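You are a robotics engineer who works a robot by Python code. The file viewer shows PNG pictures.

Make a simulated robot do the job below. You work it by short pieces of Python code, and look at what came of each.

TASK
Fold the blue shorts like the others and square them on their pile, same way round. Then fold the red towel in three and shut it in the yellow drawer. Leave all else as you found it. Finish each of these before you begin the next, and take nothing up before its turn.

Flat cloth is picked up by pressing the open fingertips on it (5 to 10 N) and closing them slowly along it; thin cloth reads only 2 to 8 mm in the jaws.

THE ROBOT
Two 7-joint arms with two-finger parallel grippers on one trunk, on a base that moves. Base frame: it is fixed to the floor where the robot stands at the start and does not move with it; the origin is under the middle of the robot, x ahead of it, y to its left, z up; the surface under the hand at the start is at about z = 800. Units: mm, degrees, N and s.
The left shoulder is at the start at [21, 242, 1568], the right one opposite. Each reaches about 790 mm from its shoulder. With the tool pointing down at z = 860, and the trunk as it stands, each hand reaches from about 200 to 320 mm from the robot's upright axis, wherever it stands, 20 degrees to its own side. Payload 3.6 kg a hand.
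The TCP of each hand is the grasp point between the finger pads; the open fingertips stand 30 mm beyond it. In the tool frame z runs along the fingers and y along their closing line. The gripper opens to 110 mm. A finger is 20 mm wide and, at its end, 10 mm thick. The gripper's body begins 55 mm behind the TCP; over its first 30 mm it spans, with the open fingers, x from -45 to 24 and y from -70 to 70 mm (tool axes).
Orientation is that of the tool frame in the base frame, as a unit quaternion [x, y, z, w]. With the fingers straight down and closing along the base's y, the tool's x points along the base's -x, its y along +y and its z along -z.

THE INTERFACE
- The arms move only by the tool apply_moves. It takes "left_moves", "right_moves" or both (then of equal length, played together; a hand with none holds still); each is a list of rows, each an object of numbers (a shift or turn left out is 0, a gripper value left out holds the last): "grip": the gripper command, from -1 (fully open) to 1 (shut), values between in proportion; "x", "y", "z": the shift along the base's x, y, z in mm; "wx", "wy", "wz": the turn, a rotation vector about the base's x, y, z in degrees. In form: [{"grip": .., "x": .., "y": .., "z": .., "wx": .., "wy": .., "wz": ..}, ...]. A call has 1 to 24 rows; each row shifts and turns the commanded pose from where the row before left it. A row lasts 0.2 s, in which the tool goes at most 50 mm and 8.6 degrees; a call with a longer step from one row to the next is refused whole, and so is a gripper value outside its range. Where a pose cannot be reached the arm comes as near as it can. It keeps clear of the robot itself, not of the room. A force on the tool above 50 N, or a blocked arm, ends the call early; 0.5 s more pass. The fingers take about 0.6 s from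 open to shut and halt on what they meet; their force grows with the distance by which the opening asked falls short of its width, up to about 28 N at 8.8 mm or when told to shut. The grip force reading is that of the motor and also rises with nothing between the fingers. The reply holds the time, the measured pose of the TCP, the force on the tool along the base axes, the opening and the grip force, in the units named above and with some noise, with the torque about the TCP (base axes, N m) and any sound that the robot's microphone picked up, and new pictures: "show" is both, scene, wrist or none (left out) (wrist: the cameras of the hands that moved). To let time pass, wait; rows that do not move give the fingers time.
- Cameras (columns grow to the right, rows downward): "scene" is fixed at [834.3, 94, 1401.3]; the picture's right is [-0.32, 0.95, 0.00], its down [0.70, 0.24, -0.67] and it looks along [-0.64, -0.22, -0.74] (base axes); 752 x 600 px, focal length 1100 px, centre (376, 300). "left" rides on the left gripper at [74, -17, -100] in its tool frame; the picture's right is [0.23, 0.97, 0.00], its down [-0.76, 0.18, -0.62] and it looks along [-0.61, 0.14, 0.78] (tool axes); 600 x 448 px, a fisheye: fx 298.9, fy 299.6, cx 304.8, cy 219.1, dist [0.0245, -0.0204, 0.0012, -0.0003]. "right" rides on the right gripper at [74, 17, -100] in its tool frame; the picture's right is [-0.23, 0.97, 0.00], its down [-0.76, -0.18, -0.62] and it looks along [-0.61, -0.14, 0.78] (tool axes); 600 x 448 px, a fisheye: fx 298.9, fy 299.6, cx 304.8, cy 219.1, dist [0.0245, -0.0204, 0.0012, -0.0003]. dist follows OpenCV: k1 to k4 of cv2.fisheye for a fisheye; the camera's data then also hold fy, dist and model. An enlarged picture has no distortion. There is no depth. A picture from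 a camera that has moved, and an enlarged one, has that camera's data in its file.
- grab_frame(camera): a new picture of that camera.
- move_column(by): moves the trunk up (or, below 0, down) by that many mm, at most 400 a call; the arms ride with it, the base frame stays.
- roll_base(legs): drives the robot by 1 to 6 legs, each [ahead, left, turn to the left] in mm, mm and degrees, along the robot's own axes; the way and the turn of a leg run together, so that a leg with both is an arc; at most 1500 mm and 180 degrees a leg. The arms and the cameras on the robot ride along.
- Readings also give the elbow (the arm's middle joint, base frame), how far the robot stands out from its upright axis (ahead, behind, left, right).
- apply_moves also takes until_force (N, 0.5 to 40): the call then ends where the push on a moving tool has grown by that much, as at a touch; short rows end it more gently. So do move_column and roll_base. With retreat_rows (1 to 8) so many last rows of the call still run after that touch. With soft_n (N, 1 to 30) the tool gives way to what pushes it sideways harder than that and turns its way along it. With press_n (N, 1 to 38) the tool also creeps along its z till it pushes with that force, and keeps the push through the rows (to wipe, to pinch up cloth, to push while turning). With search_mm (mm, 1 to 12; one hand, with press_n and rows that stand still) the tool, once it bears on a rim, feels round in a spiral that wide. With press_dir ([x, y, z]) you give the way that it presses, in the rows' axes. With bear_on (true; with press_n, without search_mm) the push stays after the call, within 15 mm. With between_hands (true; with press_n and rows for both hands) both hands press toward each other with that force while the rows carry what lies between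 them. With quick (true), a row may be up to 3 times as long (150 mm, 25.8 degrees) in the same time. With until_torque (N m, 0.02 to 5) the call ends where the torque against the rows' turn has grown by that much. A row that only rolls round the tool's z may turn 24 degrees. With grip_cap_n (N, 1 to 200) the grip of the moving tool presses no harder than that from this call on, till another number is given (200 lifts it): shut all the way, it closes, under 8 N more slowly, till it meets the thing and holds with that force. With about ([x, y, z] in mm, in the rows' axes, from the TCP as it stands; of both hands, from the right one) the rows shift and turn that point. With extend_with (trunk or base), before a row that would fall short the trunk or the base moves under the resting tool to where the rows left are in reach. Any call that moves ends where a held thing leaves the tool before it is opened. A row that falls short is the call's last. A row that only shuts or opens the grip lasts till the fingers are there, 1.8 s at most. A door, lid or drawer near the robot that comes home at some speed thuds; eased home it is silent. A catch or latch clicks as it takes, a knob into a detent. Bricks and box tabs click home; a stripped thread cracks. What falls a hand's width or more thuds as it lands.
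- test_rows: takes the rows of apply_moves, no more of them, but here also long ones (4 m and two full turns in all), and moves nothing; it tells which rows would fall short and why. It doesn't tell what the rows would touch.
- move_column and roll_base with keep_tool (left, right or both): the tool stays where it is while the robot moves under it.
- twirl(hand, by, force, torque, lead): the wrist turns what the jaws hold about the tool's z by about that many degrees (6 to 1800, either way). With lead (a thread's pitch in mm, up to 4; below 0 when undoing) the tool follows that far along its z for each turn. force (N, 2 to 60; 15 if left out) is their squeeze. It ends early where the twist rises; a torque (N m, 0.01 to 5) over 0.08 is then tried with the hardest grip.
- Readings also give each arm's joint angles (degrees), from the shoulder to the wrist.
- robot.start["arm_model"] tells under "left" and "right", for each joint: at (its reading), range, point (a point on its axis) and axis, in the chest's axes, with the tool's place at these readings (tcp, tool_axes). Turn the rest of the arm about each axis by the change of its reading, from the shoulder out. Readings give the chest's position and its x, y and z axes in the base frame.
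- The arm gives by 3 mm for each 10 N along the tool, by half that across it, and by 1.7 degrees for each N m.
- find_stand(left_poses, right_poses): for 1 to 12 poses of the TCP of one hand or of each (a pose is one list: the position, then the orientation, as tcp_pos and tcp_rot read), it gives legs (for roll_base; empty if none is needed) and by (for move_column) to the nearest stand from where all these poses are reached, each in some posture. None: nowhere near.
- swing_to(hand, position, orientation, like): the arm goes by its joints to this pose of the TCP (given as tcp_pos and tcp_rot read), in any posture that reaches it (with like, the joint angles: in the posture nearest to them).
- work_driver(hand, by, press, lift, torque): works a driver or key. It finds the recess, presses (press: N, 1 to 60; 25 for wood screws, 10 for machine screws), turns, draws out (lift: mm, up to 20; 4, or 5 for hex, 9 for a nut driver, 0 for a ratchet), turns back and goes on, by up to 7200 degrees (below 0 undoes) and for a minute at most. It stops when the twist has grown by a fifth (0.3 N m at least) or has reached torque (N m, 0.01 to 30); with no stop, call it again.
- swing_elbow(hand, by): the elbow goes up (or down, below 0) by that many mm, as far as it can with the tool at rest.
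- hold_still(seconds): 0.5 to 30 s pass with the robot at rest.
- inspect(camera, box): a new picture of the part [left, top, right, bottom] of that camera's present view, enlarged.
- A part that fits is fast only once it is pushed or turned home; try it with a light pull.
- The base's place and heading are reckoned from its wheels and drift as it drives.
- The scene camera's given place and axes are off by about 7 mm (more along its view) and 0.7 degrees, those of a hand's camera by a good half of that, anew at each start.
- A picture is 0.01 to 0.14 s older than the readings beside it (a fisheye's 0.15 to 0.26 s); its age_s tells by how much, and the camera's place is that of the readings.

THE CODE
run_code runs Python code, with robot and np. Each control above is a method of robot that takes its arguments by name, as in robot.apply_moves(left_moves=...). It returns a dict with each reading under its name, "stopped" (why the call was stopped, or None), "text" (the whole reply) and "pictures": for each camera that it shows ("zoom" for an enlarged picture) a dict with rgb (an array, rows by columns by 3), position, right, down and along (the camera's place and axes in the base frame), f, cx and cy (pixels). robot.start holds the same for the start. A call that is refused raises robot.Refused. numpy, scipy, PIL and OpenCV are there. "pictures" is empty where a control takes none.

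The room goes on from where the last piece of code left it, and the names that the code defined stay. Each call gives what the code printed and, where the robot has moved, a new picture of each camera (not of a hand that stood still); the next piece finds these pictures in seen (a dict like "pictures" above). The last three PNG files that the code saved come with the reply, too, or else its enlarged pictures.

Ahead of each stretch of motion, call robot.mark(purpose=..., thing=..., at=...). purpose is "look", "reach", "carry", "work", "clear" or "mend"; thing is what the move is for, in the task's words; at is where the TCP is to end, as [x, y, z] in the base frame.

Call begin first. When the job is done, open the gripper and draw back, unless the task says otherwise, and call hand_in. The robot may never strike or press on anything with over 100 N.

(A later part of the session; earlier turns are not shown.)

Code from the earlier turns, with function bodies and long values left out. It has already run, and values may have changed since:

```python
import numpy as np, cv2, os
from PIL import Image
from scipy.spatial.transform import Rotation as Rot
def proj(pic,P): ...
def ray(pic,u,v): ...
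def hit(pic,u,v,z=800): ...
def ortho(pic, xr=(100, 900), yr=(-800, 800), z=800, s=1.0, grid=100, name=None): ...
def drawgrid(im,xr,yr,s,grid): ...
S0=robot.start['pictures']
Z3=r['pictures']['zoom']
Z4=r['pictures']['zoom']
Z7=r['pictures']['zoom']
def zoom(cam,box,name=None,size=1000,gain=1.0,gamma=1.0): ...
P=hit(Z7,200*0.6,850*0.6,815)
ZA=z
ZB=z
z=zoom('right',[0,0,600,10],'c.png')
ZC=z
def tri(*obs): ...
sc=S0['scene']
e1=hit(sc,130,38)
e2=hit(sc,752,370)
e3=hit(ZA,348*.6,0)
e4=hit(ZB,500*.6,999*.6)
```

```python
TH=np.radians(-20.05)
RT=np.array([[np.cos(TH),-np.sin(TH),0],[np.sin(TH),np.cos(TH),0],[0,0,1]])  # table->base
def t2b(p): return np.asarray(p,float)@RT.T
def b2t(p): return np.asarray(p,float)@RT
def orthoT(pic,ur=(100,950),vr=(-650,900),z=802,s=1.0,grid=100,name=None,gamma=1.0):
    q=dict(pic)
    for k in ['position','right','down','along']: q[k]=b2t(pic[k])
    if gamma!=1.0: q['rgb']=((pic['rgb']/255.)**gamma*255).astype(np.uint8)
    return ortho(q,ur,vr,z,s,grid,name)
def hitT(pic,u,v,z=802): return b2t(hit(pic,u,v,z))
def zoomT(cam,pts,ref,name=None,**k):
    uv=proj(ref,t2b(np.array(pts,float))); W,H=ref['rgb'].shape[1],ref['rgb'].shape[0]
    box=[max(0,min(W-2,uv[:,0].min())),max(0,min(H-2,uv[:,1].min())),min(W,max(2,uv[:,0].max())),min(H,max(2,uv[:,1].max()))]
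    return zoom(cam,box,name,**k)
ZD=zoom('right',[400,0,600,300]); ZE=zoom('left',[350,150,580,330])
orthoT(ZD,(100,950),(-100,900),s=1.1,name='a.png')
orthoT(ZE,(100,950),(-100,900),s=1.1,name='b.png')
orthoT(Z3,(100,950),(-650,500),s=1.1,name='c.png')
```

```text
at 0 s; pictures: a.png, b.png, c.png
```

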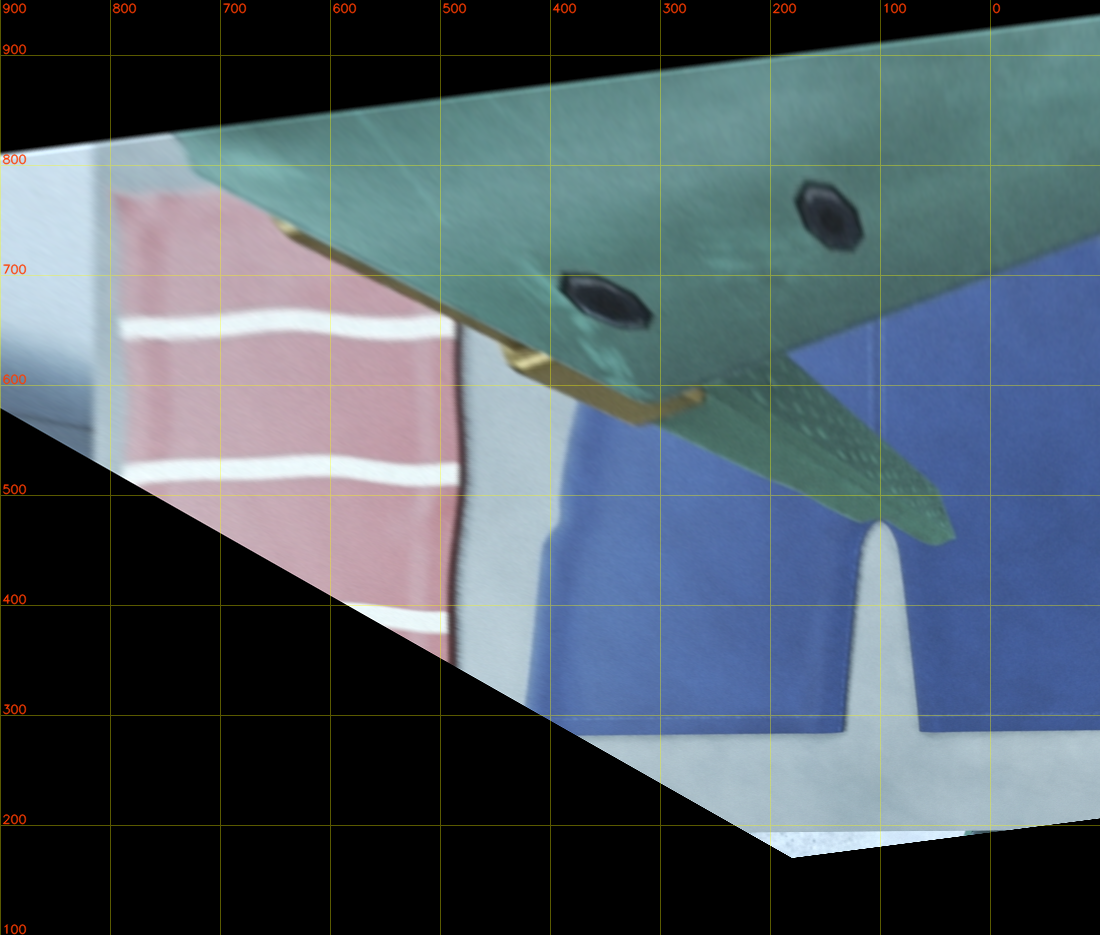

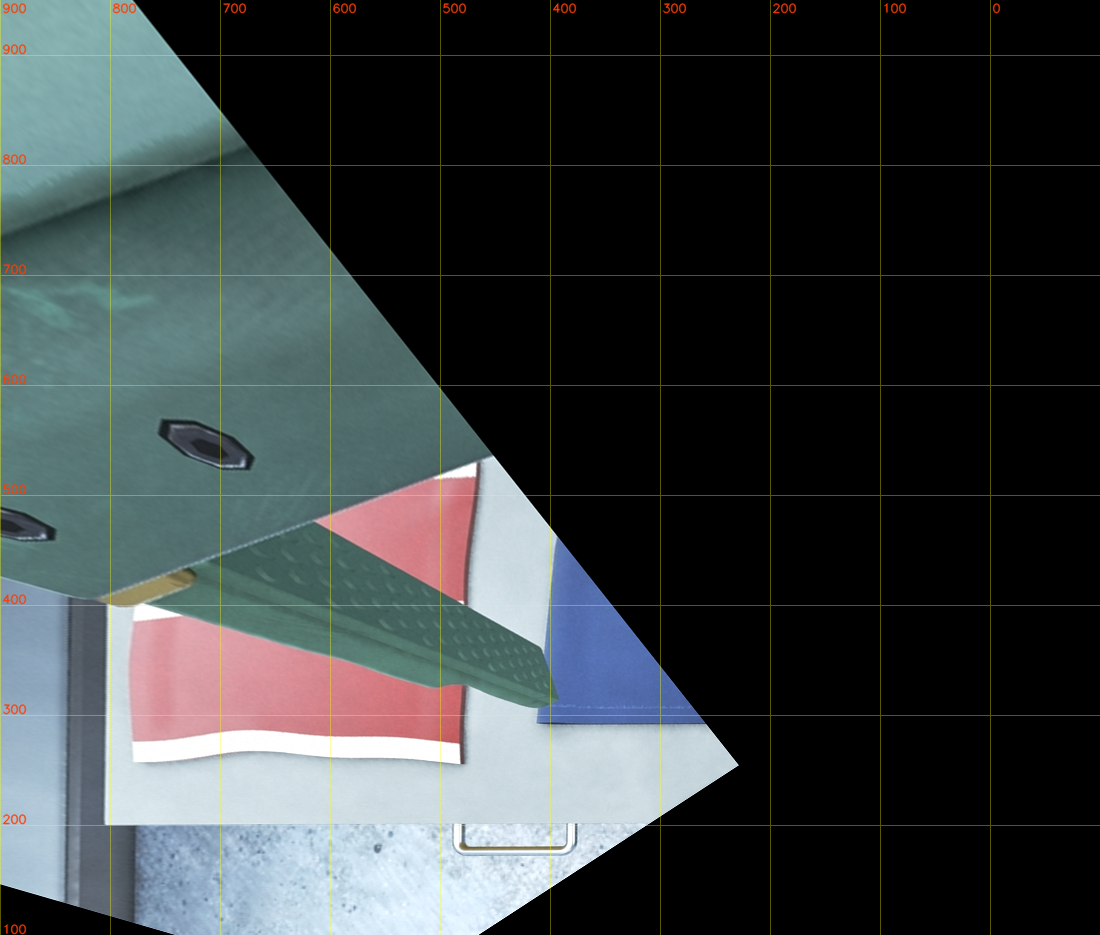

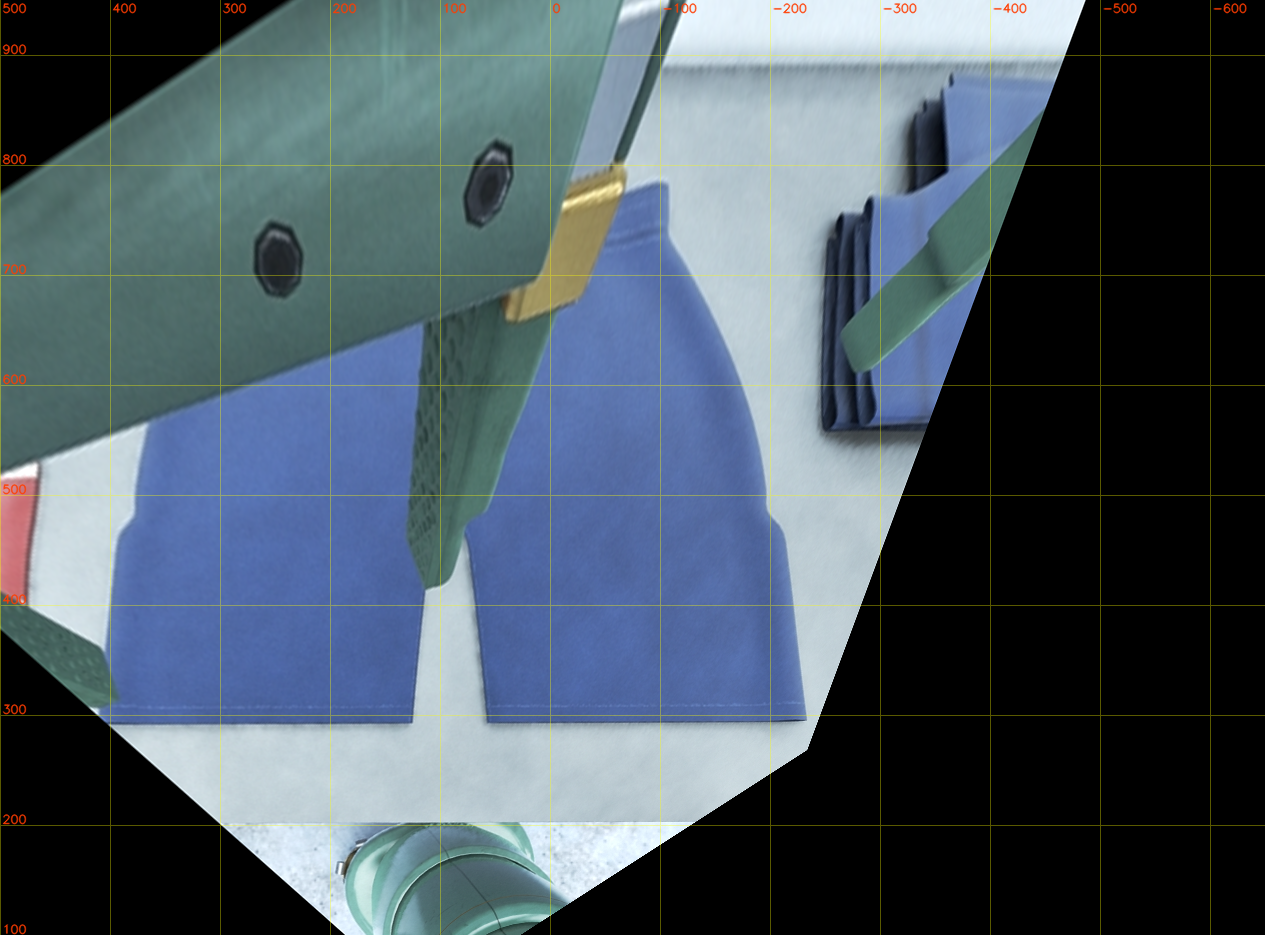

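```python
from scipy.optimize import least_squares
AM=robot.start['arm_model']
def fk(hand,q,full=False):
    m=AM[hand]; R=np.eye(3); t=np.zeros(3); pts=[]
    for i in range(7):
        a=np.array(m['axis'][i]); a=a/np.linalg.norm(a); p=np.array(m['point'][i])
        pts.append(R@p+t)
        Ri=cv2.Rodrigues(a*np.radians(q[i]-m['at'][i]))[0]
        t=R@(p-Ri@p)+t; R=R@Ri
    P=R@np.array(m['tcp'])+t; A=R@np.array(m['tool_axes']).T
    return (P,A,np.array(pts)) if full else (P,A)
def Rz(a): return Rot.from_euler('z',a,degrees=True).as_matrix()
def Rx(a): return Rot.from_euler('x',a,degrees=True).as_matrix()
def Ry(a): return Rot.from_euler('y',a,degrees=True).as_matrix()
DOWN=np.diag([-1.,1,-1])
def ik(hand,P,A,stand,q0=None):
    # P,A in table frame; stand=(u,v,heading,chest z)
    R=Rz(stand[2]); Pc=R.T@(np.array(P,float)-[stand[0],stand[1],stand[3]]); Ac=R.T@A
    m=AM[hand]; rg=np.array(m['range'],float)
    q0=np.array(m['at'] if q0 is None else q0,float); q0=np.clip(q0,rg[:,0]+3.1,rg[:,1]-3.1)
    def f(q):
        p,a=fk(hand,q); return np.r_[p-Pc,200*cv2.Rodrigues(a@Ac.T)[0].ravel(),0.004*(q-q0)]
    s=least_squares(f,q0,bounds=(rg[:,0]+3,rg[:,1]-3),max_nfev=60)
    p,a,pts=fk(hand,s.x,True)
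    W=np.array(P)-190*A[:,2]; sh=R@np.array(m['point'][1])+[stand[0],stand[1],stand[3]]
    return s.x,np.linalg.norm(s.fun[:6]),np.linalg.norm(W-sh),pts@R.T+[stand[0],stand[1],stand[3]]
def ori(yaw=0,fwd=0,roll=0):
    # table frame: closing along v at yaw 0; fwd: fingers lean to +u; roll: fingers lean to +v
    return Rx(roll)@Rz(yaw)@Ry(-fwd)@DOWN
print(ori(0,25,0)[:,2],ori(0,0,45)[:,2])
for st,poses in [((30,280,40,1260),[('right',(752,255,830),ori(0,25)),('left',(325,378,830),ori(0,15)),('right',(752,180,930),ori(0,25,10)),('left',(325,240,1000),ori(0,15,10))]),
                 ((30,-150,40,1260),[('right',(752,0,930),ori(0,25,20)),('left',(325,-60,1000),ori(0,15,20)),('right',(752,-70,845),ori(0,25,45)),('left',(325,-190,845),ori(0,15,45))]),
                 ((30,-250,40,1260),[('right',(752,0,930),ori(0,25,20)),('left',(325,-60,1000),ori(0,15,20)),('right',(752,-70,845),ori(0,25,45)),('left',(325,-190,845),ori(0,15,45))]),
                 ((30,150,40,1260),[('right',(752,255,830),ori(0,25)),('left',(325,378,830),ori(0,15)),('right',(752,180,930),ori(0,25,10)),('left',(325,240,1000),ori(0,15,10))]),]:
    print(st)
    for h,P,A in poses:
        q,e,d,pts=ik(h,P,A,st); print(' ',h,P,q,round(e,1),round(d),'elbow',pts[3])
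z=zoomT('left',[(294,411,802),(330,350,802),(280,425,802)],S0['left'],'a.png')
z=zoomT('left',[(285,-240,802),(330,-150,802),(285,-150,802)],S0['left'],'b.png')
z=zoomT('left',[(800,-130,802),(690,-150,802),(790,-30,802)],S0['left'],'c.png')
```

```text
[ 0.4  0.  -0.9] [ 0.   0.7 -0.7]
(30, 280, 40, 1260)
  right (752, 255, 830) [ 52.4  45.9 -73.   55.9  67.2 -61.4  78.1] 0.0 557 elbow [ 479.7   74.9 1122.5]
  left (325, 378, 830) [  17.4   -7.8  -62.2   89.    41.2 -109.6   59.4] 0.0 469 elbow [ 13.1 492.6 972.7]
  right (752, 180, 930) [ 51.2  69.4 -67.3  79.1  79.9 -59.5  74.2] 0.0 500 elbow [ 467.7  -36.9 1184.6]
  left (325, 240, 1000) [  58.5  -20.   -90.    99.6   88.2 -126.7  113.8] 43.4 478 elbow [ 160.7  530.4 1112.5]
(30, -150, 40, 1260)
  right (752, 0, 930) [ 63.   33.5 -67.6  51.5  72.2 -60.7  81.2] 0.0 566 elbow [ 488.1 -276.1 1145.6]
  left (325, -60, 1000) [  65.9  -14.   -90.8   99.8  104.3 -146.   122.3] 0.0 431 elbow [ 162.9  141.8 1139.4]
  right (752, -70, 845) [ 43.2  41.3 -57.1  48.8 102.7 -24.3  34.3] 0.0 571 elbow [ 461.1 -348.6 1088.8]
  left (325, -190, 845) [  10.5  -20.   -90.    76.    11.1 -125.4   76.2] 78.1 605 elbow [ 15.5 -21.5 981.8]
(30, -250, 40, 1260)
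  right (752, 0, 930) [ 72.4   7.5 -76.   11.1  82.2 -48.7  63.9] 13.5 619 elbow [ 438.4 -238.8 1172.5]
  left (325, -60, 1000) [  16.1  -20.   -46.9  108.1   45.2 -161.    63. ] 5.1 402 elbow [ 46.5 -85.8 991.2]
  right (752, -70, 845) [ 54.4  19.5 -53.   19.1 107.4 -27.4  19.4] 0.0 601 elbow [ 449.  -321.1 1099. ]
  left (325, -190, 845) [  23.2  -20.   -90.    71.4   32.6 -137.8   87.4] 22.7 550 elbow [  61.3  -83.  1000.1]
(30, 150, 40, 1260)
  right (752, 255, 830) [ 63.3  13.9 -78.6  11.1  74.3 -54.4  62.7] 1.7 605 elbow [ 444.4  121.1 1126.3]
  left (325, 378, 830) [  13.7   -4.6  -38.8   91.9   40.8 -110.1   35.7] 0.0 459 elbow [ -9.6 376.1 964.9]
  right (752, 180, 930) [ 56.7  49.9 -64.3  69.2  73.2 -71.4  83.6] 0.0 527 elbow [ 489.5  -69.2 1149.5]
  left (325, 240, 1000) [  51.8  -10.8  -78.1  103.3   98.6 -152.2  116.5] 0.0 418 elbow [ 129.3  436.1 1078.9]
at 0 s; pictures: a.png, b.png, c.png
```

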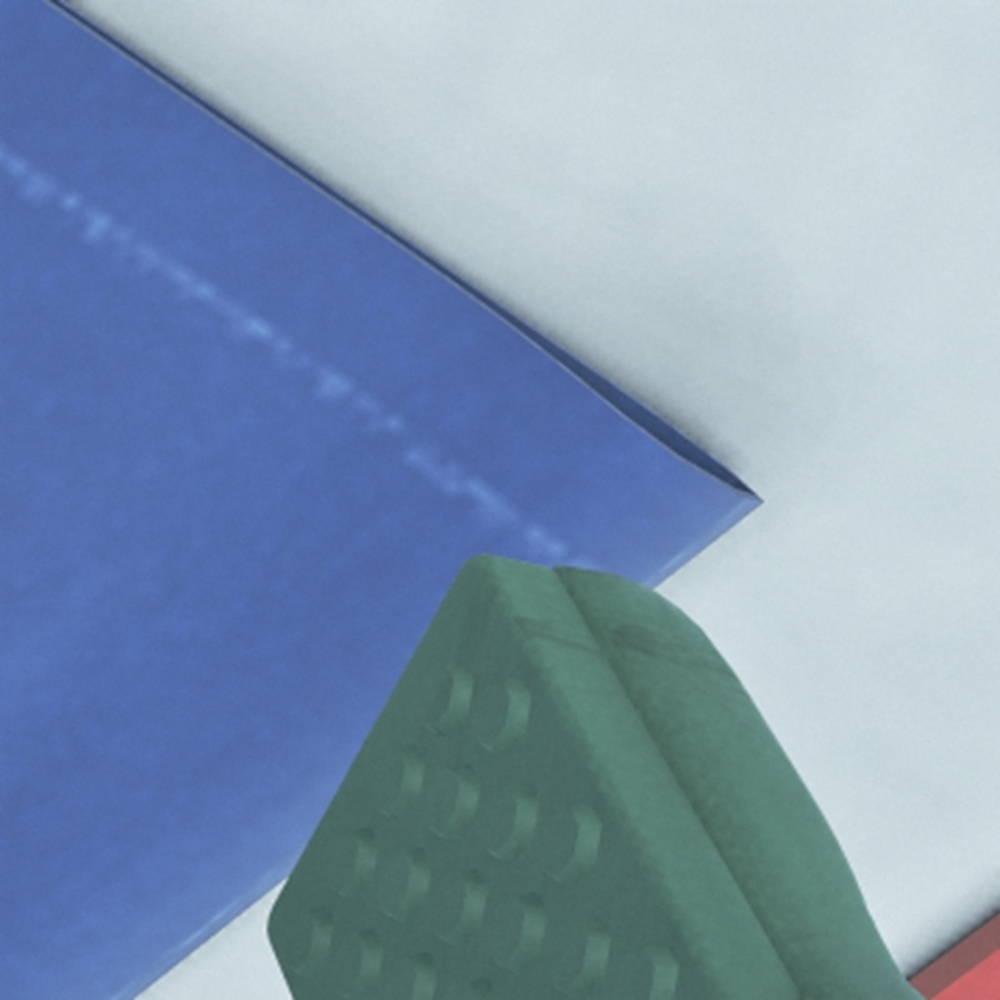

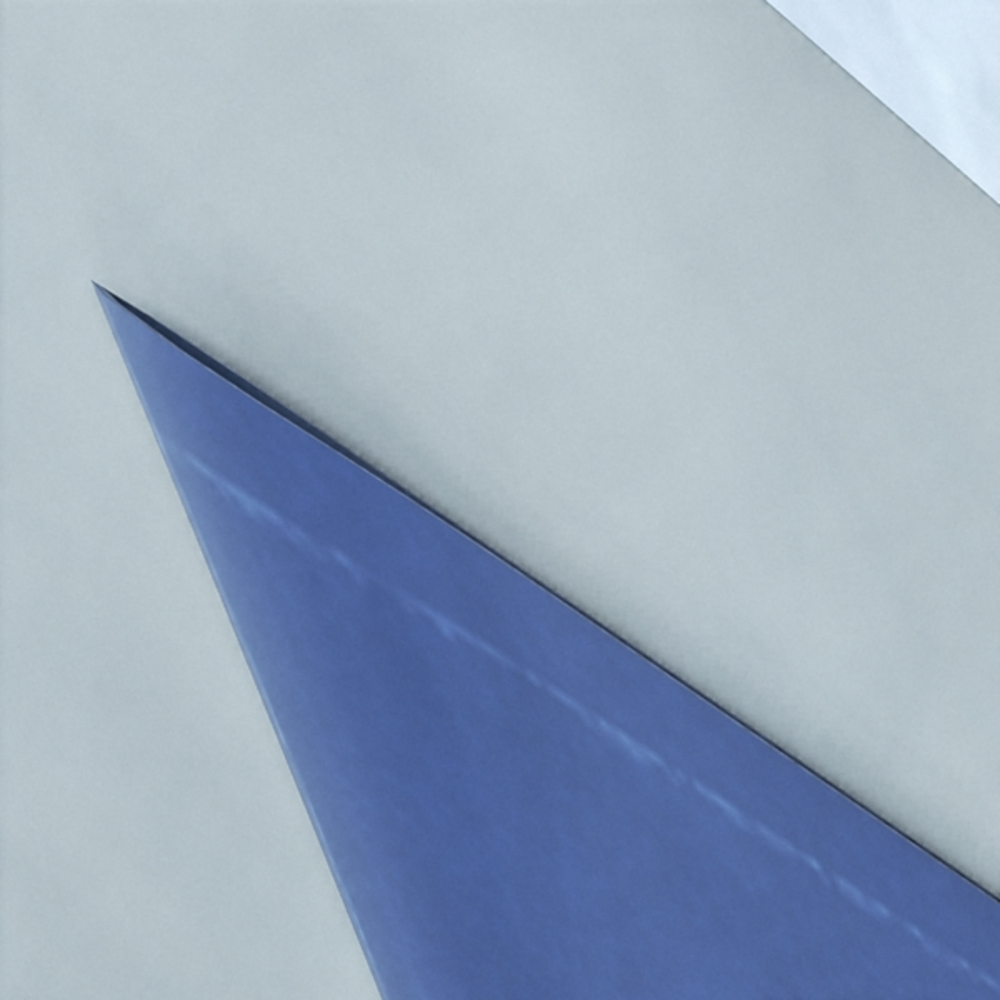

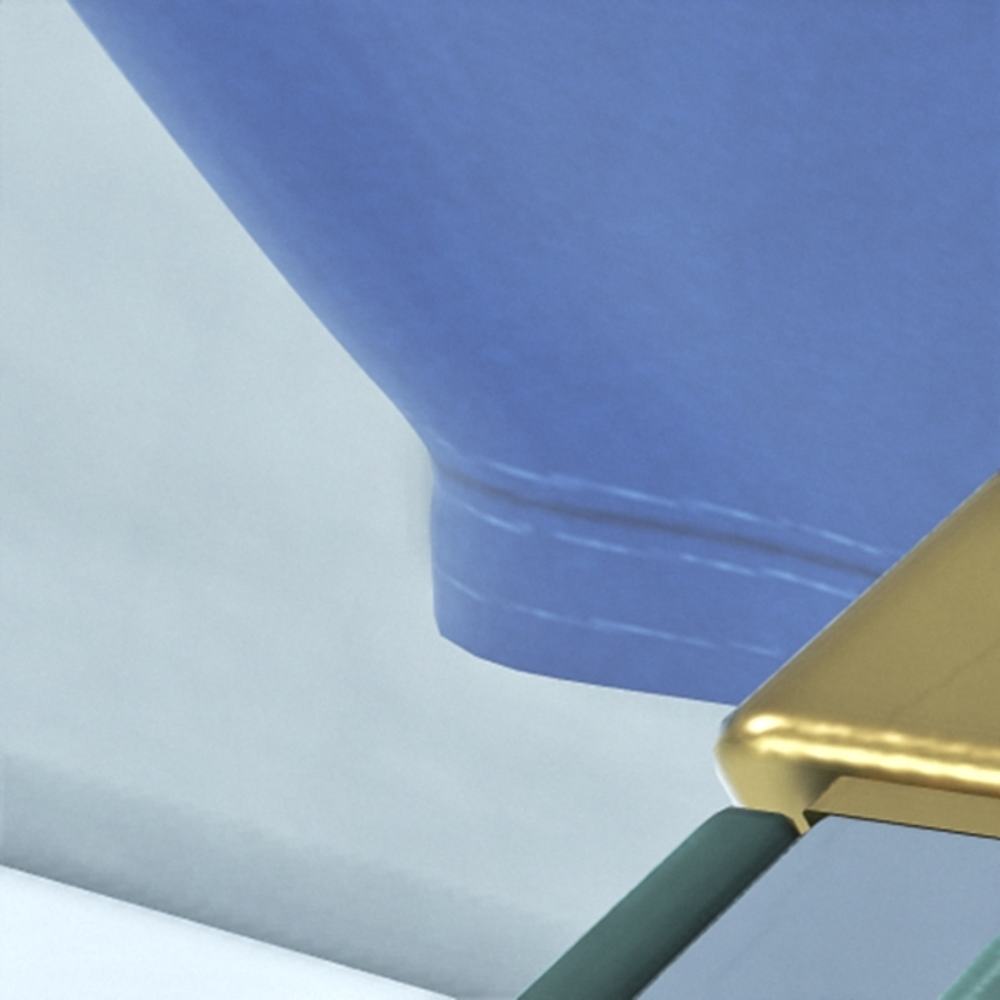

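```python
ST={'r':robot.start}
def upd(r,show=True):
    ST['r']=r
    if show: rep(r)
    return r
def tcpT(h,r=None):
    r=r or ST['r']; return b2t(r[h+'_tcp_pos'])
def rotT(h,r=None):
    r=r or ST['r']; return RT.T@Rot.from_quat(r[h+'_tcp_rot']).as_matrix()
def tipT(h,r=None): return tcpT(h,r)+30*rotT(h,r)[:,2]
def standT(r=None):
    r=r or ST['r']; x,y,h=r['robot x, y, heading']; p=b2t([x,y,0]); return (p[0],p[1],h-np.degrees(TH),r['chest position'][2])
def rep(r):
    print('t',r['clock'],'stopped',r['stopped'],'stand',np.array(standT(r)),'out',r['stands out'])
    for h in ['left','right']:
        print(' ',h,'tip',tipT(h,r),'z',np.round(rotT(h,r)[:,2],2).tolist(),'F',np.array(r[h+'_force']),'w',r[h+'_width'],'g',r[h+'_gripper_force'],'q',np.round(r[h+'_joint angles']).astype(int).tolist(),'elb',b2t(r[h+'_elbow']))
robot.mark(purpose='reach',thing='blue shorts',at=t2b([325,378,832]).tolist())
r=upd(robot.roll_base(legs=[[0,0,15]])); print(r['text'])
L=robot.grab_frame(camera='left')['pictures']['left']
z=zoom('left',[250,0,600,250],'a.png'); ZF=z
z=zoom('left',[380,100,560,260],'b.png'); ZG=z
```

```text
t 2.0 stopped None stand [  -0.2    2.8   35.5 1567.6] out [440.0, 300.0, 300.0, 470.0]
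  left tip [ 225.6  262.8 1012.4] z [0.0, -0.01, -1.0] F [ 0.  -0.1 -0.3] w 109.9 g 0.1 q [6, -2, -28, 84, 37, -110, 63] elb [ -61.   225.9 1261. ]
  right tip [450.1  17.7 981.7] z [-0.01, -0.0, -1.0] F [ 0.  -0.3 -0.1] w 109.9 g 0.0 q [43, 36, -88, 75, 75, -67, 66] elb [ 400.5 -210.6 1372. ]
clock: 2.0
left_tcp_pos: [302.1, 169.8, 1042.4]
left_tcp_rot: [-0.131, 0.991, -0.004, -0.001]
left_force: [0.0, -0.1, -0.3]
left_moment: [0.02, 0.0, 0.0]
left_width: 109.9
left_gripper_force: 0.1
left_joint angles: [6.5, -1.7, -27.7, 83.6, 37.3, -109.6, 62.8]
left_elbow: [20.1, 233.1, 1261.0]
right_tcp_pos: [429.1, -137.7, 1011.7]
right_tcp_rot: [-0.137, 0.991, 0.0, -0.003]
right_force: [0.0, -0.3, -0.1]
right_moment: [0.03, 0.0, -0.01]
right_width: 109.9
right_gripper_force: 0.0
right_joint angles: [43.1, 36.4, -87.8, 75.1, 75.0, -67.0, 65.9]
right_elbow: [304.0, -335.1, 1372.0]
trunk travel left (down, up): [-681.0, 82.0]
robot x, y, heading: [0.8, 2.7, 15.4]
stands out: [440.0, 300.0, 300.0, 470.0]
chest position: [1.1, -0.4, 1567.6]
chest axes: [[0.9645, 0.2641, -0.0019], [-0.2641, 0.9645, 0.0005], [0.002, 0.0001, 1.0]]
at 2 s; pictures: scene, right, left, a.png, b.png
```

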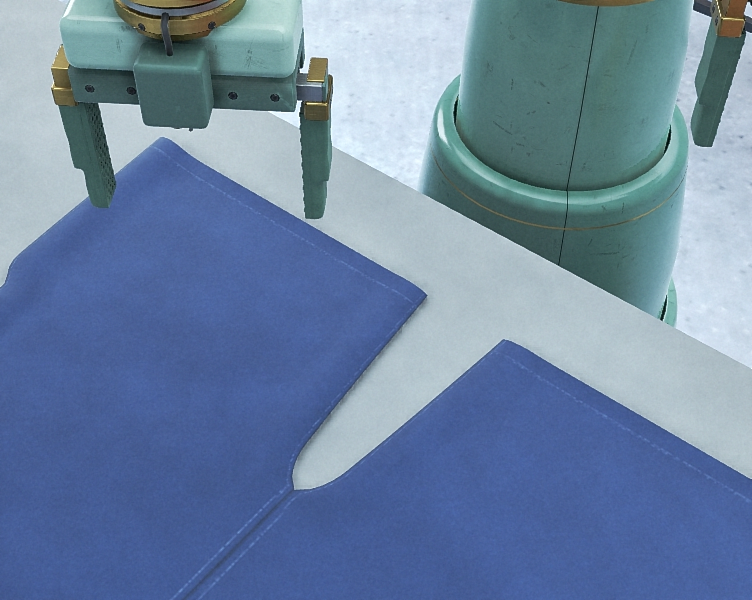

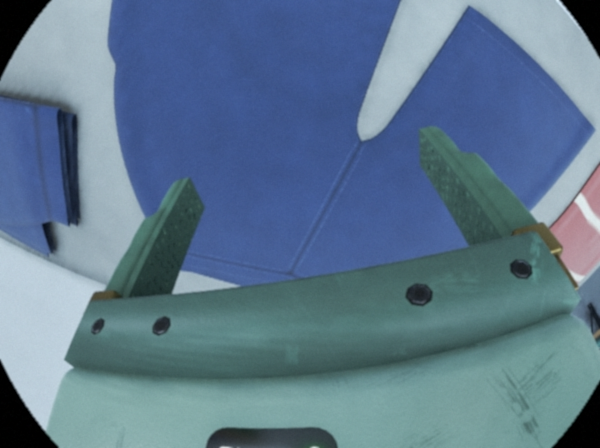

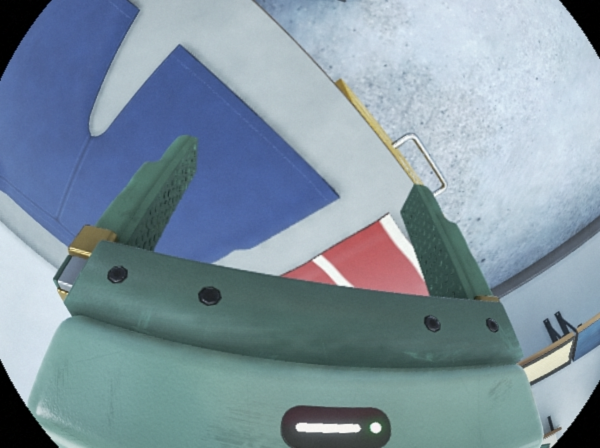

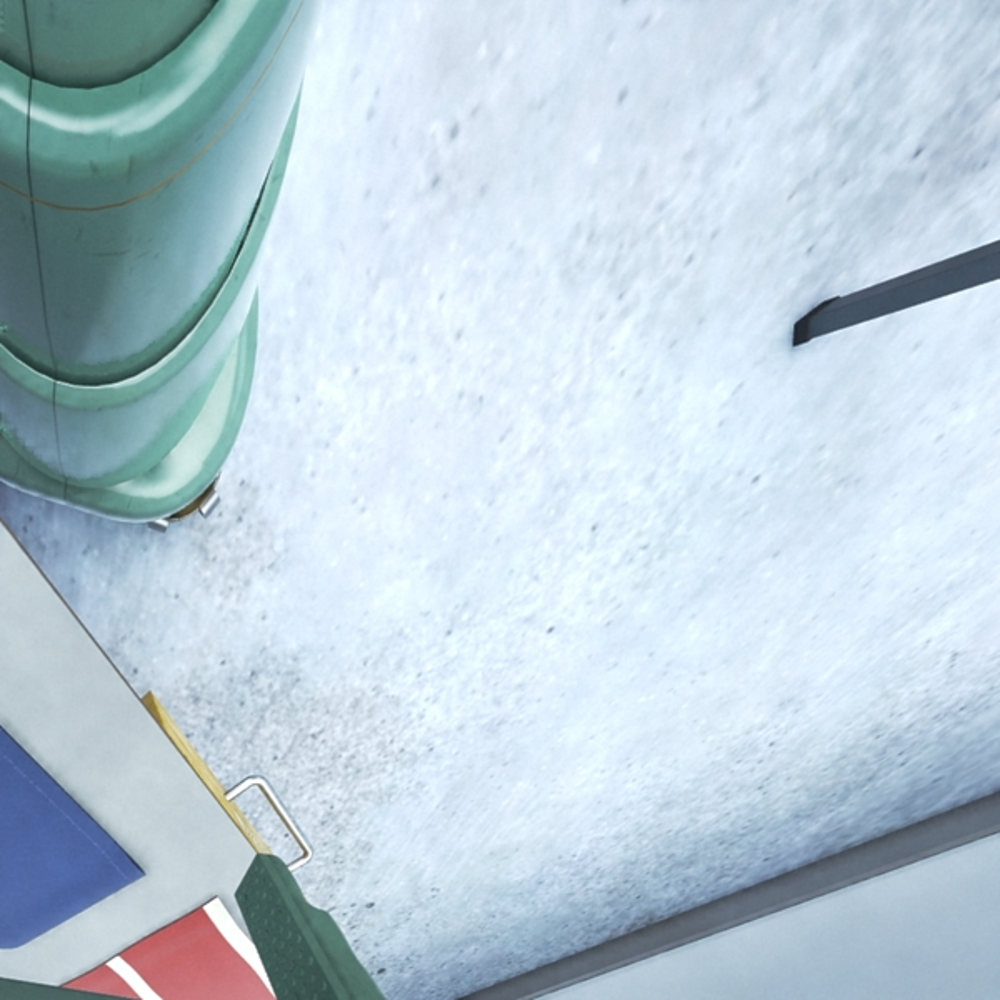

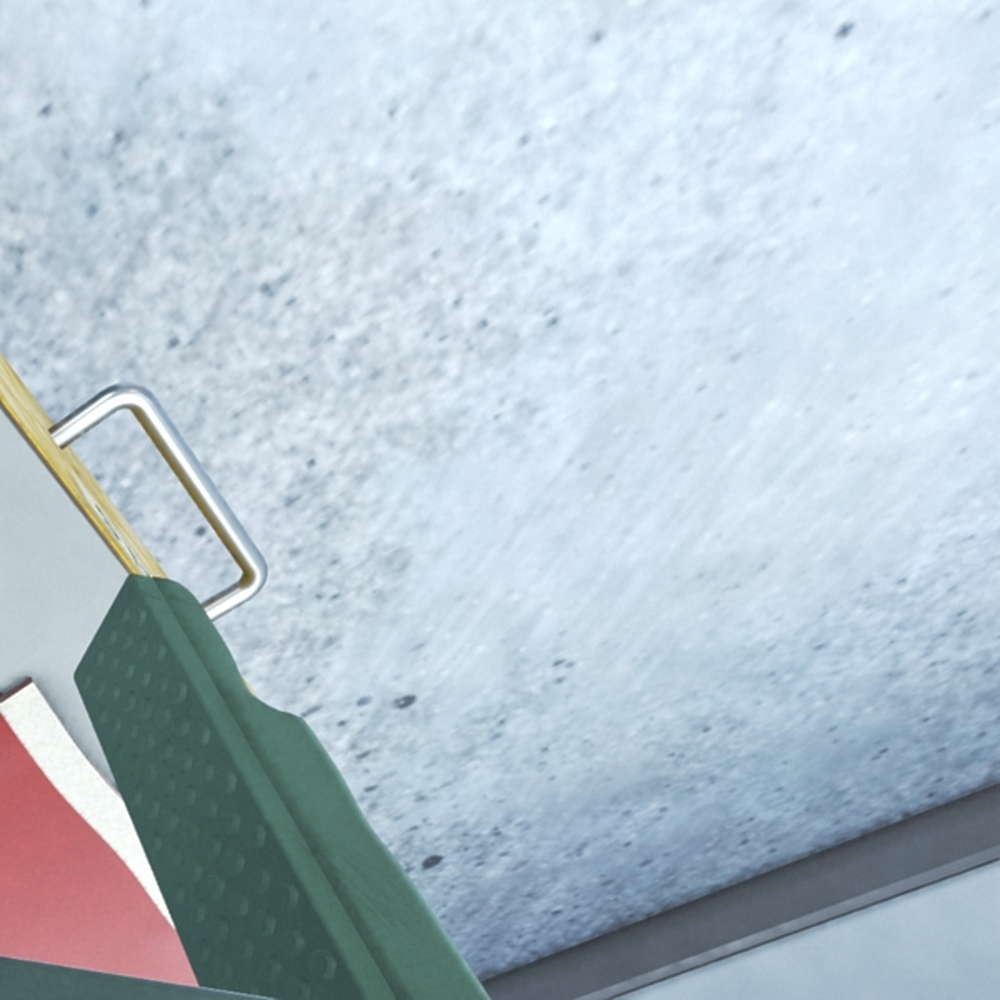

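```python
S1=dict(seen)
def triT(*obs):
    X,e=tri(*obs); return b2t(X),e
print('handle R corner',triT((ZB,327*.6,788*.6),(ZF,256*.6,779*.6)))
print('handle L corner',triT((ZB,403*.6,861*.6),(ZF,309*.6,855*.6)))
print('cam',b2t(ZF['position']),b2t(S1['right']['position']))
def hitU(pic,u,v,U):
    d=b2t(ray(pic,u,v)); p=b2t(pic['position']); return p+d*(U-p[0])/d[0]
for U in (200,203,206,210): print(U,hitU(ZF,151*.6,691*.6,U),hitU(ZF,142*.6,699*.6,U))
print('edge',hitT(ZF,70*.6,610*.6,800),hitT(ZF,200*.6,782*.6,800))
print('wheel',hitT(ZF,215*.6,503*.6,50),hitT(ZF,160*.6,528*.6,50),'leg',hitT(ZF,795*.6,340*.6,0))
ZP=zoom('right',[0,85,90,265],'a.png')
orthoT(ZP,(480,920),(-620,-180),z=832,s=2.2,grid=50,name='b.png')
ZW=zoom('right',[100,0,600,300]); 
orthoT(S1['right'],(150,920),(-620,500),z=803,s=1.2,grid=100,name='c.png')
```

```text
handle R corner (array([164.2, 449.7, 707.8]), [1.1, 1.1])
handle L corner (array([161.1, 604.6, 674.4]), [0.7, 0.7])
cam [ 174.2  207.7 1142.6] [ 381.5  -11.3 1111.5]
200 [200.  327.9 614.3] [200.  287.9 789.7]
203 [203.  341.9 552.8] [203.  297.3 748.6]
206 [206.  355.9 491.3] [206.  306.6 707.5]
210 [210.  374.6 409.2] [210.  319.1 652.7]
edge [201.6 210.4 800. ] [202.2 368.8 800. ]
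wheel [-56.8 278.1  50. ] [ 41.3 237.8  50. ] leg [-893.9  753.3    0. ]
at 2 s; pictures: a.png, b.png, c.png
```

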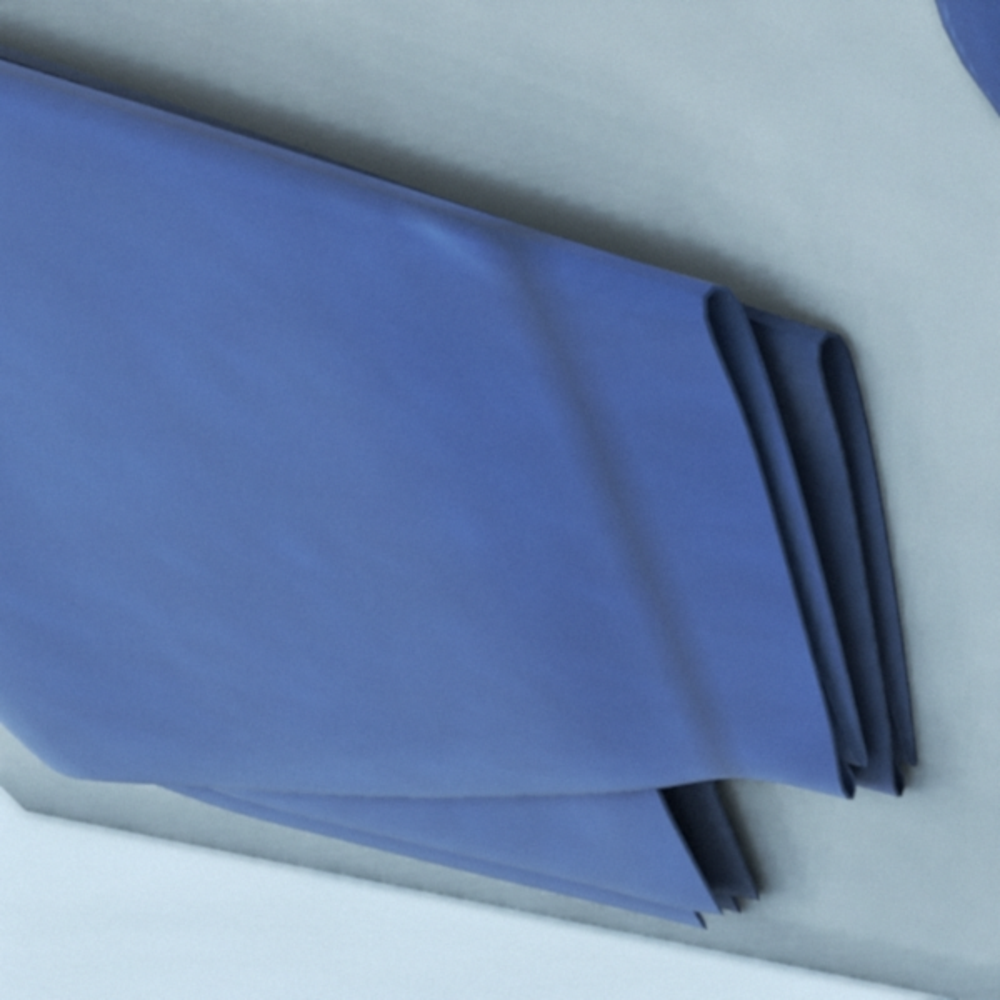

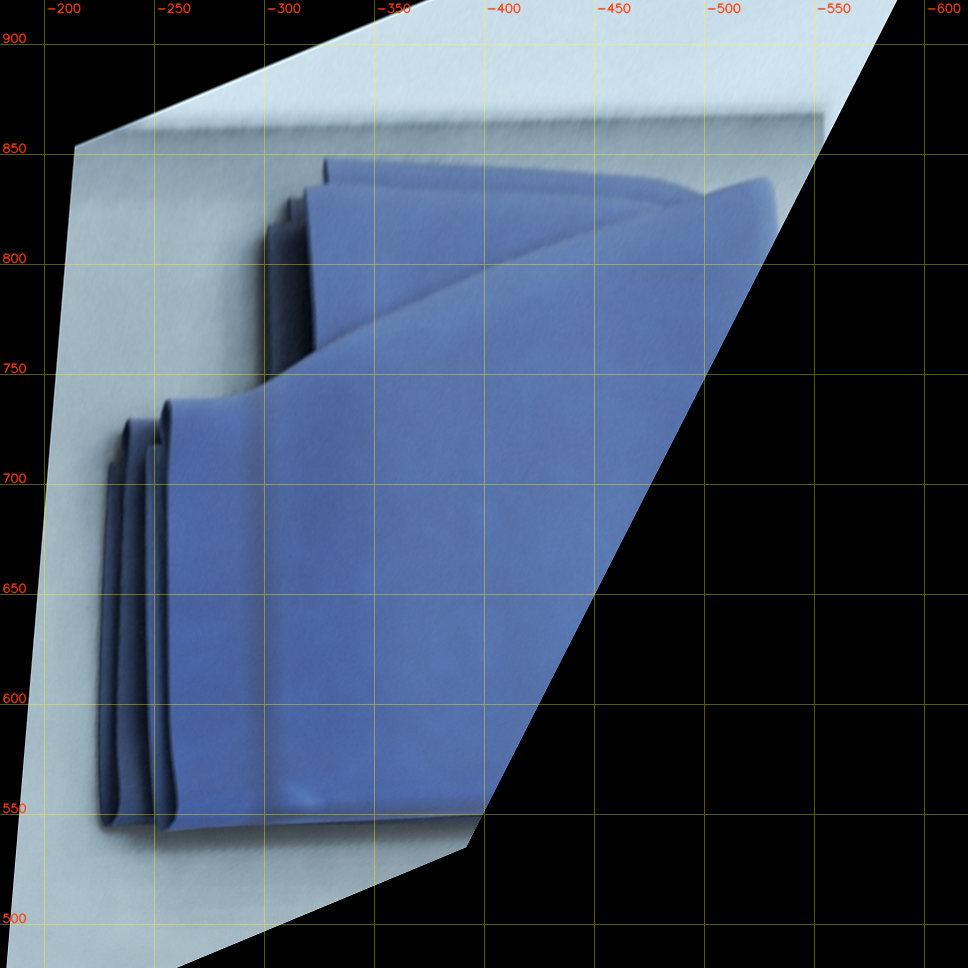

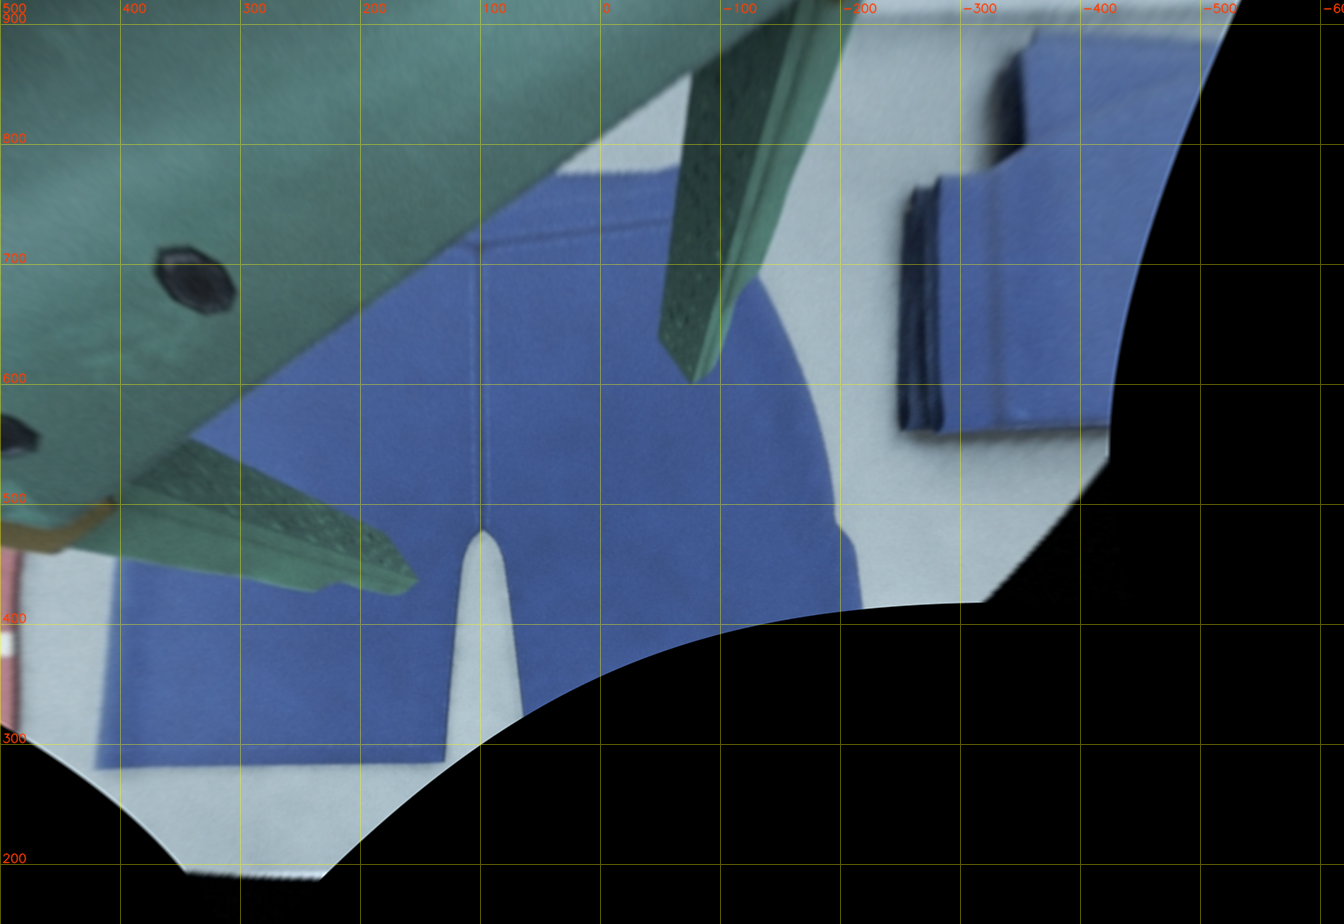

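```python
def ikm(hand,tip,A,st,q0=None):
    P=np.array(tip,float)-30*A[:,2]; best=None
    s=1 if hand=='left' else -1
    seeds=[q0] if q0 is not None else []
    seeds+=[[40,20,-60,80,60,-80,70],[70,10,-80,80,90,-110,100],[20,0,-30,80,40,-100,50],[40,20,-60,80,60,-80,-100]]
    for sd in seeds:
        o=ik(hand,P,A,st,sd)
        if best is None or o[1]<best[1]-0.5: best=o
        if best[1]<0.7: break
    return best
def chk(st,poses):
    print(st)
    for h,P,A in poses:
        q,e,d,pts=ikm(h,P,A,st); R=Rz(st[2]); w=R.T@(pts[5]-[st[0],st[1],st[3]]); el=R.T@(pts[3]-[st[0],st[1],st[3]])
        print('  ',h[0],P,np.round(q).astype(int),'err',round(e),'d',round(d),'wrist',np.round(w),'elb',np.round(el),'elbT',np.round(pts[3]))
for psi in (35,):
  for zs in (1220,):
    for v1 in (170,210):
        chk((45,v1,psi,zs),[('right',(755,258,803),ori(0,30)),('left',(322,380,803),ori(0,15)),('right',(755,205,860),ori(0,30,10)),('left',(322,260,930),ori(0,15,0))])
    for v2 in (-60,-100,-160,-220):
        chk((45,v2,psi,zs),[('right',(755,-56,822),ori(0,30,35)),('right',(755,-110,860),ori(0,30,35)),('left',(322,-56,920),ori(0,15,0)),('left',(322,-178,822),ori(0,15,15))])
```

```text
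(45, 170, 35, 1220)
   r (755, 258, 803) [ 53  22 -53  49  47 -77  82] err 0 d 570 wrist [ 542. -272. -226.] elb [ 267. -338. -166.] elbT [ 457.   46. 1054.]
   l (322, 380, 803) [  34   18  -68  108   66 -110   73] err 0 d 399 wrist [ 301.   46. -204.] elb [ 201.  315. -245.] elbT [ 29. 543. 975.]
   r (755, 205, 860) [ 42  37 -39  74  55 -82  83] err 0 d 514 wrist [ 493. -343. -172.] elb [ 212. -414. -177.] elbT [ 456.  -48. 1043.]
   l (322, 260, 930) [  70    2  -90  115   95 -116  114] err 0 d 371 wrist [232. -53. -77.] elb [ 313.  224. -109.] elbT [ 173.  533. 1111.]
(45, 210, 35, 1220)
   r (755, 258, 803) [ 48  29 -50  58  48 -79  83] err 0 d 552 wrist [ 519. -305. -226.] elb [ 242. -374. -176.] elbT [ 458.   43. 1044.]
   l (322, 380, 803) [  35   14  -72  108   65 -113   79] err 0 d 401 wrist [ 278.   13. -204.] elb [ 203.  289. -249.] elbT [ 46. 563. 971.]
   r (755, 205, 860) [ 38  42 -35  79  56 -82  81] err 0 d 500 wrist [ 470. -375. -172.] elb [ 187. -437. -178.] elbT [ 449.  -41. 1042.]
   l (322, 260, 930) [  66   -5  -89  112   96 -121  119] err 0 d 386 wrist [209. -85. -77.] elb [ 302.  185. -122.] elbT [ 186.  535. 1098.]
(45, -60, 35, 1220)
   r (755, -56, 822) [ 27  45 -30  74  64 -46  65] err 0 d 514 wrist [ 431. -430. -242.] elb [ 146. -451. -195.] elbT [ 423. -346. 1025.]
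   r (755, -110, 860) [ 21  54 -24  82  72 -49  63] err 0 d 491 wrist [ 400. -475. -204.] elb [ 113. -487. -171.] elbT [ 417. -394. 1049.]
   l (322, -56, 920) [  61  -13  -90  106   93 -125  121] err 0 d 409 wrist [ 183. -123.  -87.] elb [ 281.  144. -143.] elbT [ 192.  219. 1077.]
   l (322, -178, 822) [  18  -20  -90   89   39 -122   93] err 69 d 549 wrist [  85. -174. -207.] elb [ 105.  108. -270.] elbT [ 69.  88. 950.]
(45, -100, 35, 1220)
   r (755, -56, 822) [ 32  41 -35  71  60 -46  70] err 0 d 521 wrist [ 454. -398. -242.] elb [ 171. -434. -195.] elbT [ 434. -358. 1025.]
   r (755, -110, 860) [ 26  49 -27  81  67 -52  68] err 0 d 495 wrist [ 423. -442. -204.] elb [ 136. -469. -182.] elbT [ 425. -406. 1038.]
   l (322, -56, 920) [  67   -6  -92  110   94 -118  118] err 0 d 391 wrist [205. -90. -87.] elb [ 302.  181. -120.] elbT [ 189.  222. 1100.]
   l (322, -178, 822) [  24  -20  -90   89   50 -130  100] err 45 d 521 wrist [ 107. -175. -200.] elb [ 133.  108. -259.] elbT [ 93.  65. 961.]
(45, -160, 35, 1220)
   r (755, -56, 822) [ 41  35 -44  65  55 -45  76] err 0 d 539 wrist [ 489. -348. -242.] elb [ 209. -404. -189.] elbT [ 448. -371. 1031.]
   r (755, -110, 860) [ 34  43 -34  77  61 -53  75] err 0 d 506 wrist [ 458. -393. -204.] elb [ 173. -442. -186.] elbT [ 440. -423. 1034.]
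   l (322, -56, 920) [  68    5  -90  116   93 -115  111] err 0 d 369 wrist [240. -41. -87.] elb [ 310.  238. -117.] elbT [ 162.  213. 1103.]
   l (322, -178, 822) [  32  -20  -90   87   65 -139  109] err 7 d 484 wrist [ 139. -176. -193.] elb [ 168.  108. -241.] elbT [121.  25. 979.]
(45, -220, 35, 1220)
   r (755, -56, 822) [ 47  26 -47  54  52 -44  76] err 0 d 562 wrist [ 523. -299. -242.] elb [ 246. -358. -183.] elbT [ 451. -372. 1037.]
   r (755, -110, 860) [ 42  36 -43  70  57 -52  80] err 0 d 525 wrist [ 492. -344. -204.] elb [ 211. -411. -180.] elbT [ 454. -436. 1040.]
   l (322, -56, 920) [  57   14  -77  119   93 -125  103] err 0 d 357 wrist [274.   8. -87.] elb [ 282.  287. -164.] elbT [ 111.  177. 1056.]
   l (322, -178, 822) [  40  -12  -91   94   73 -139  112] err 0 d 452 wrist [ 173. -137. -193.] elb [ 210.  148. -230.] elbT [132.  22. 990.]
at 2 s; pictures: none, as the robot has not moved
```

```python
robot.mark(purpose='reach',thing='blue shorts',at=t2b([322,380,832]).tolist())
r=upd(robot.move_column(by=-80))
r=upd(robot.move_column(by=-260,keep_tool='both')); print(r['text'][:300])
```

```text
t 3.6 stopped None stand [  -0.2    2.8   35.5 1488.1] out [440.0, 300.0, 300.0, 470.0]
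  left tip [225.8 262.7 932.8] z [0.0, -0.01, -1.0] F [-0.1  0.  -0.2] w 109.9 g 0.0 q [6, -2, -28, 84, 37, -110, 63] elb [ -59.5  225.2 1181.1]
  right tip [449.8  17.5 902. ] z [-0.0, 0.0, -1.0] F [ 0.3 -0.1  0.2] w 109.9 g 0.0 q [31, 34, -67, 76, 69, -77, 62] elb [ 369.2 -223.9 1260. ]
t 4.8 stopped None stand [  -0.2    2.8   35.5 1449.2] out [430.0, 300.0, 300.0, 490.0]
  left tip [225.8 262.9 932.4] z [0.0, -0.01, -1.0] F [-0.2 -0.1  0. ] w 109.9 g 0.1 q [5, -4, -25, 92, 40, -121, 66] elb [ -59.   211.5 1142. ]
  right tip [450.4  17.5 902.6] z [-0.0, 0.0, -1.0] F [ 0.1 -0.1 -0.2] w 109.9 g 0.1 q [33, 39, -66, 85, 72, -84, 68] elb [ 381.6 -240.6 1235.1]
clock: 4.8
left_tcp_pos: [302.3, 169.8, 962.4]
left_tcp_rot: [-0.131, 0.991, -0.004, -0.001]
left_force: [-0.2, -0.1, 0.0]
left_moment: [0.02, -0.03, 0.0]
left_width: 109.9
left_gripper_force: 0.1
left_joint angles: [5.0, -4.2, -24.6, 92.4, 40.0, -121.2, 66.0]
left_elbow: [17.1, 218.9, 1142.0]
left
at 5 s; pictures: scene, right, left
```

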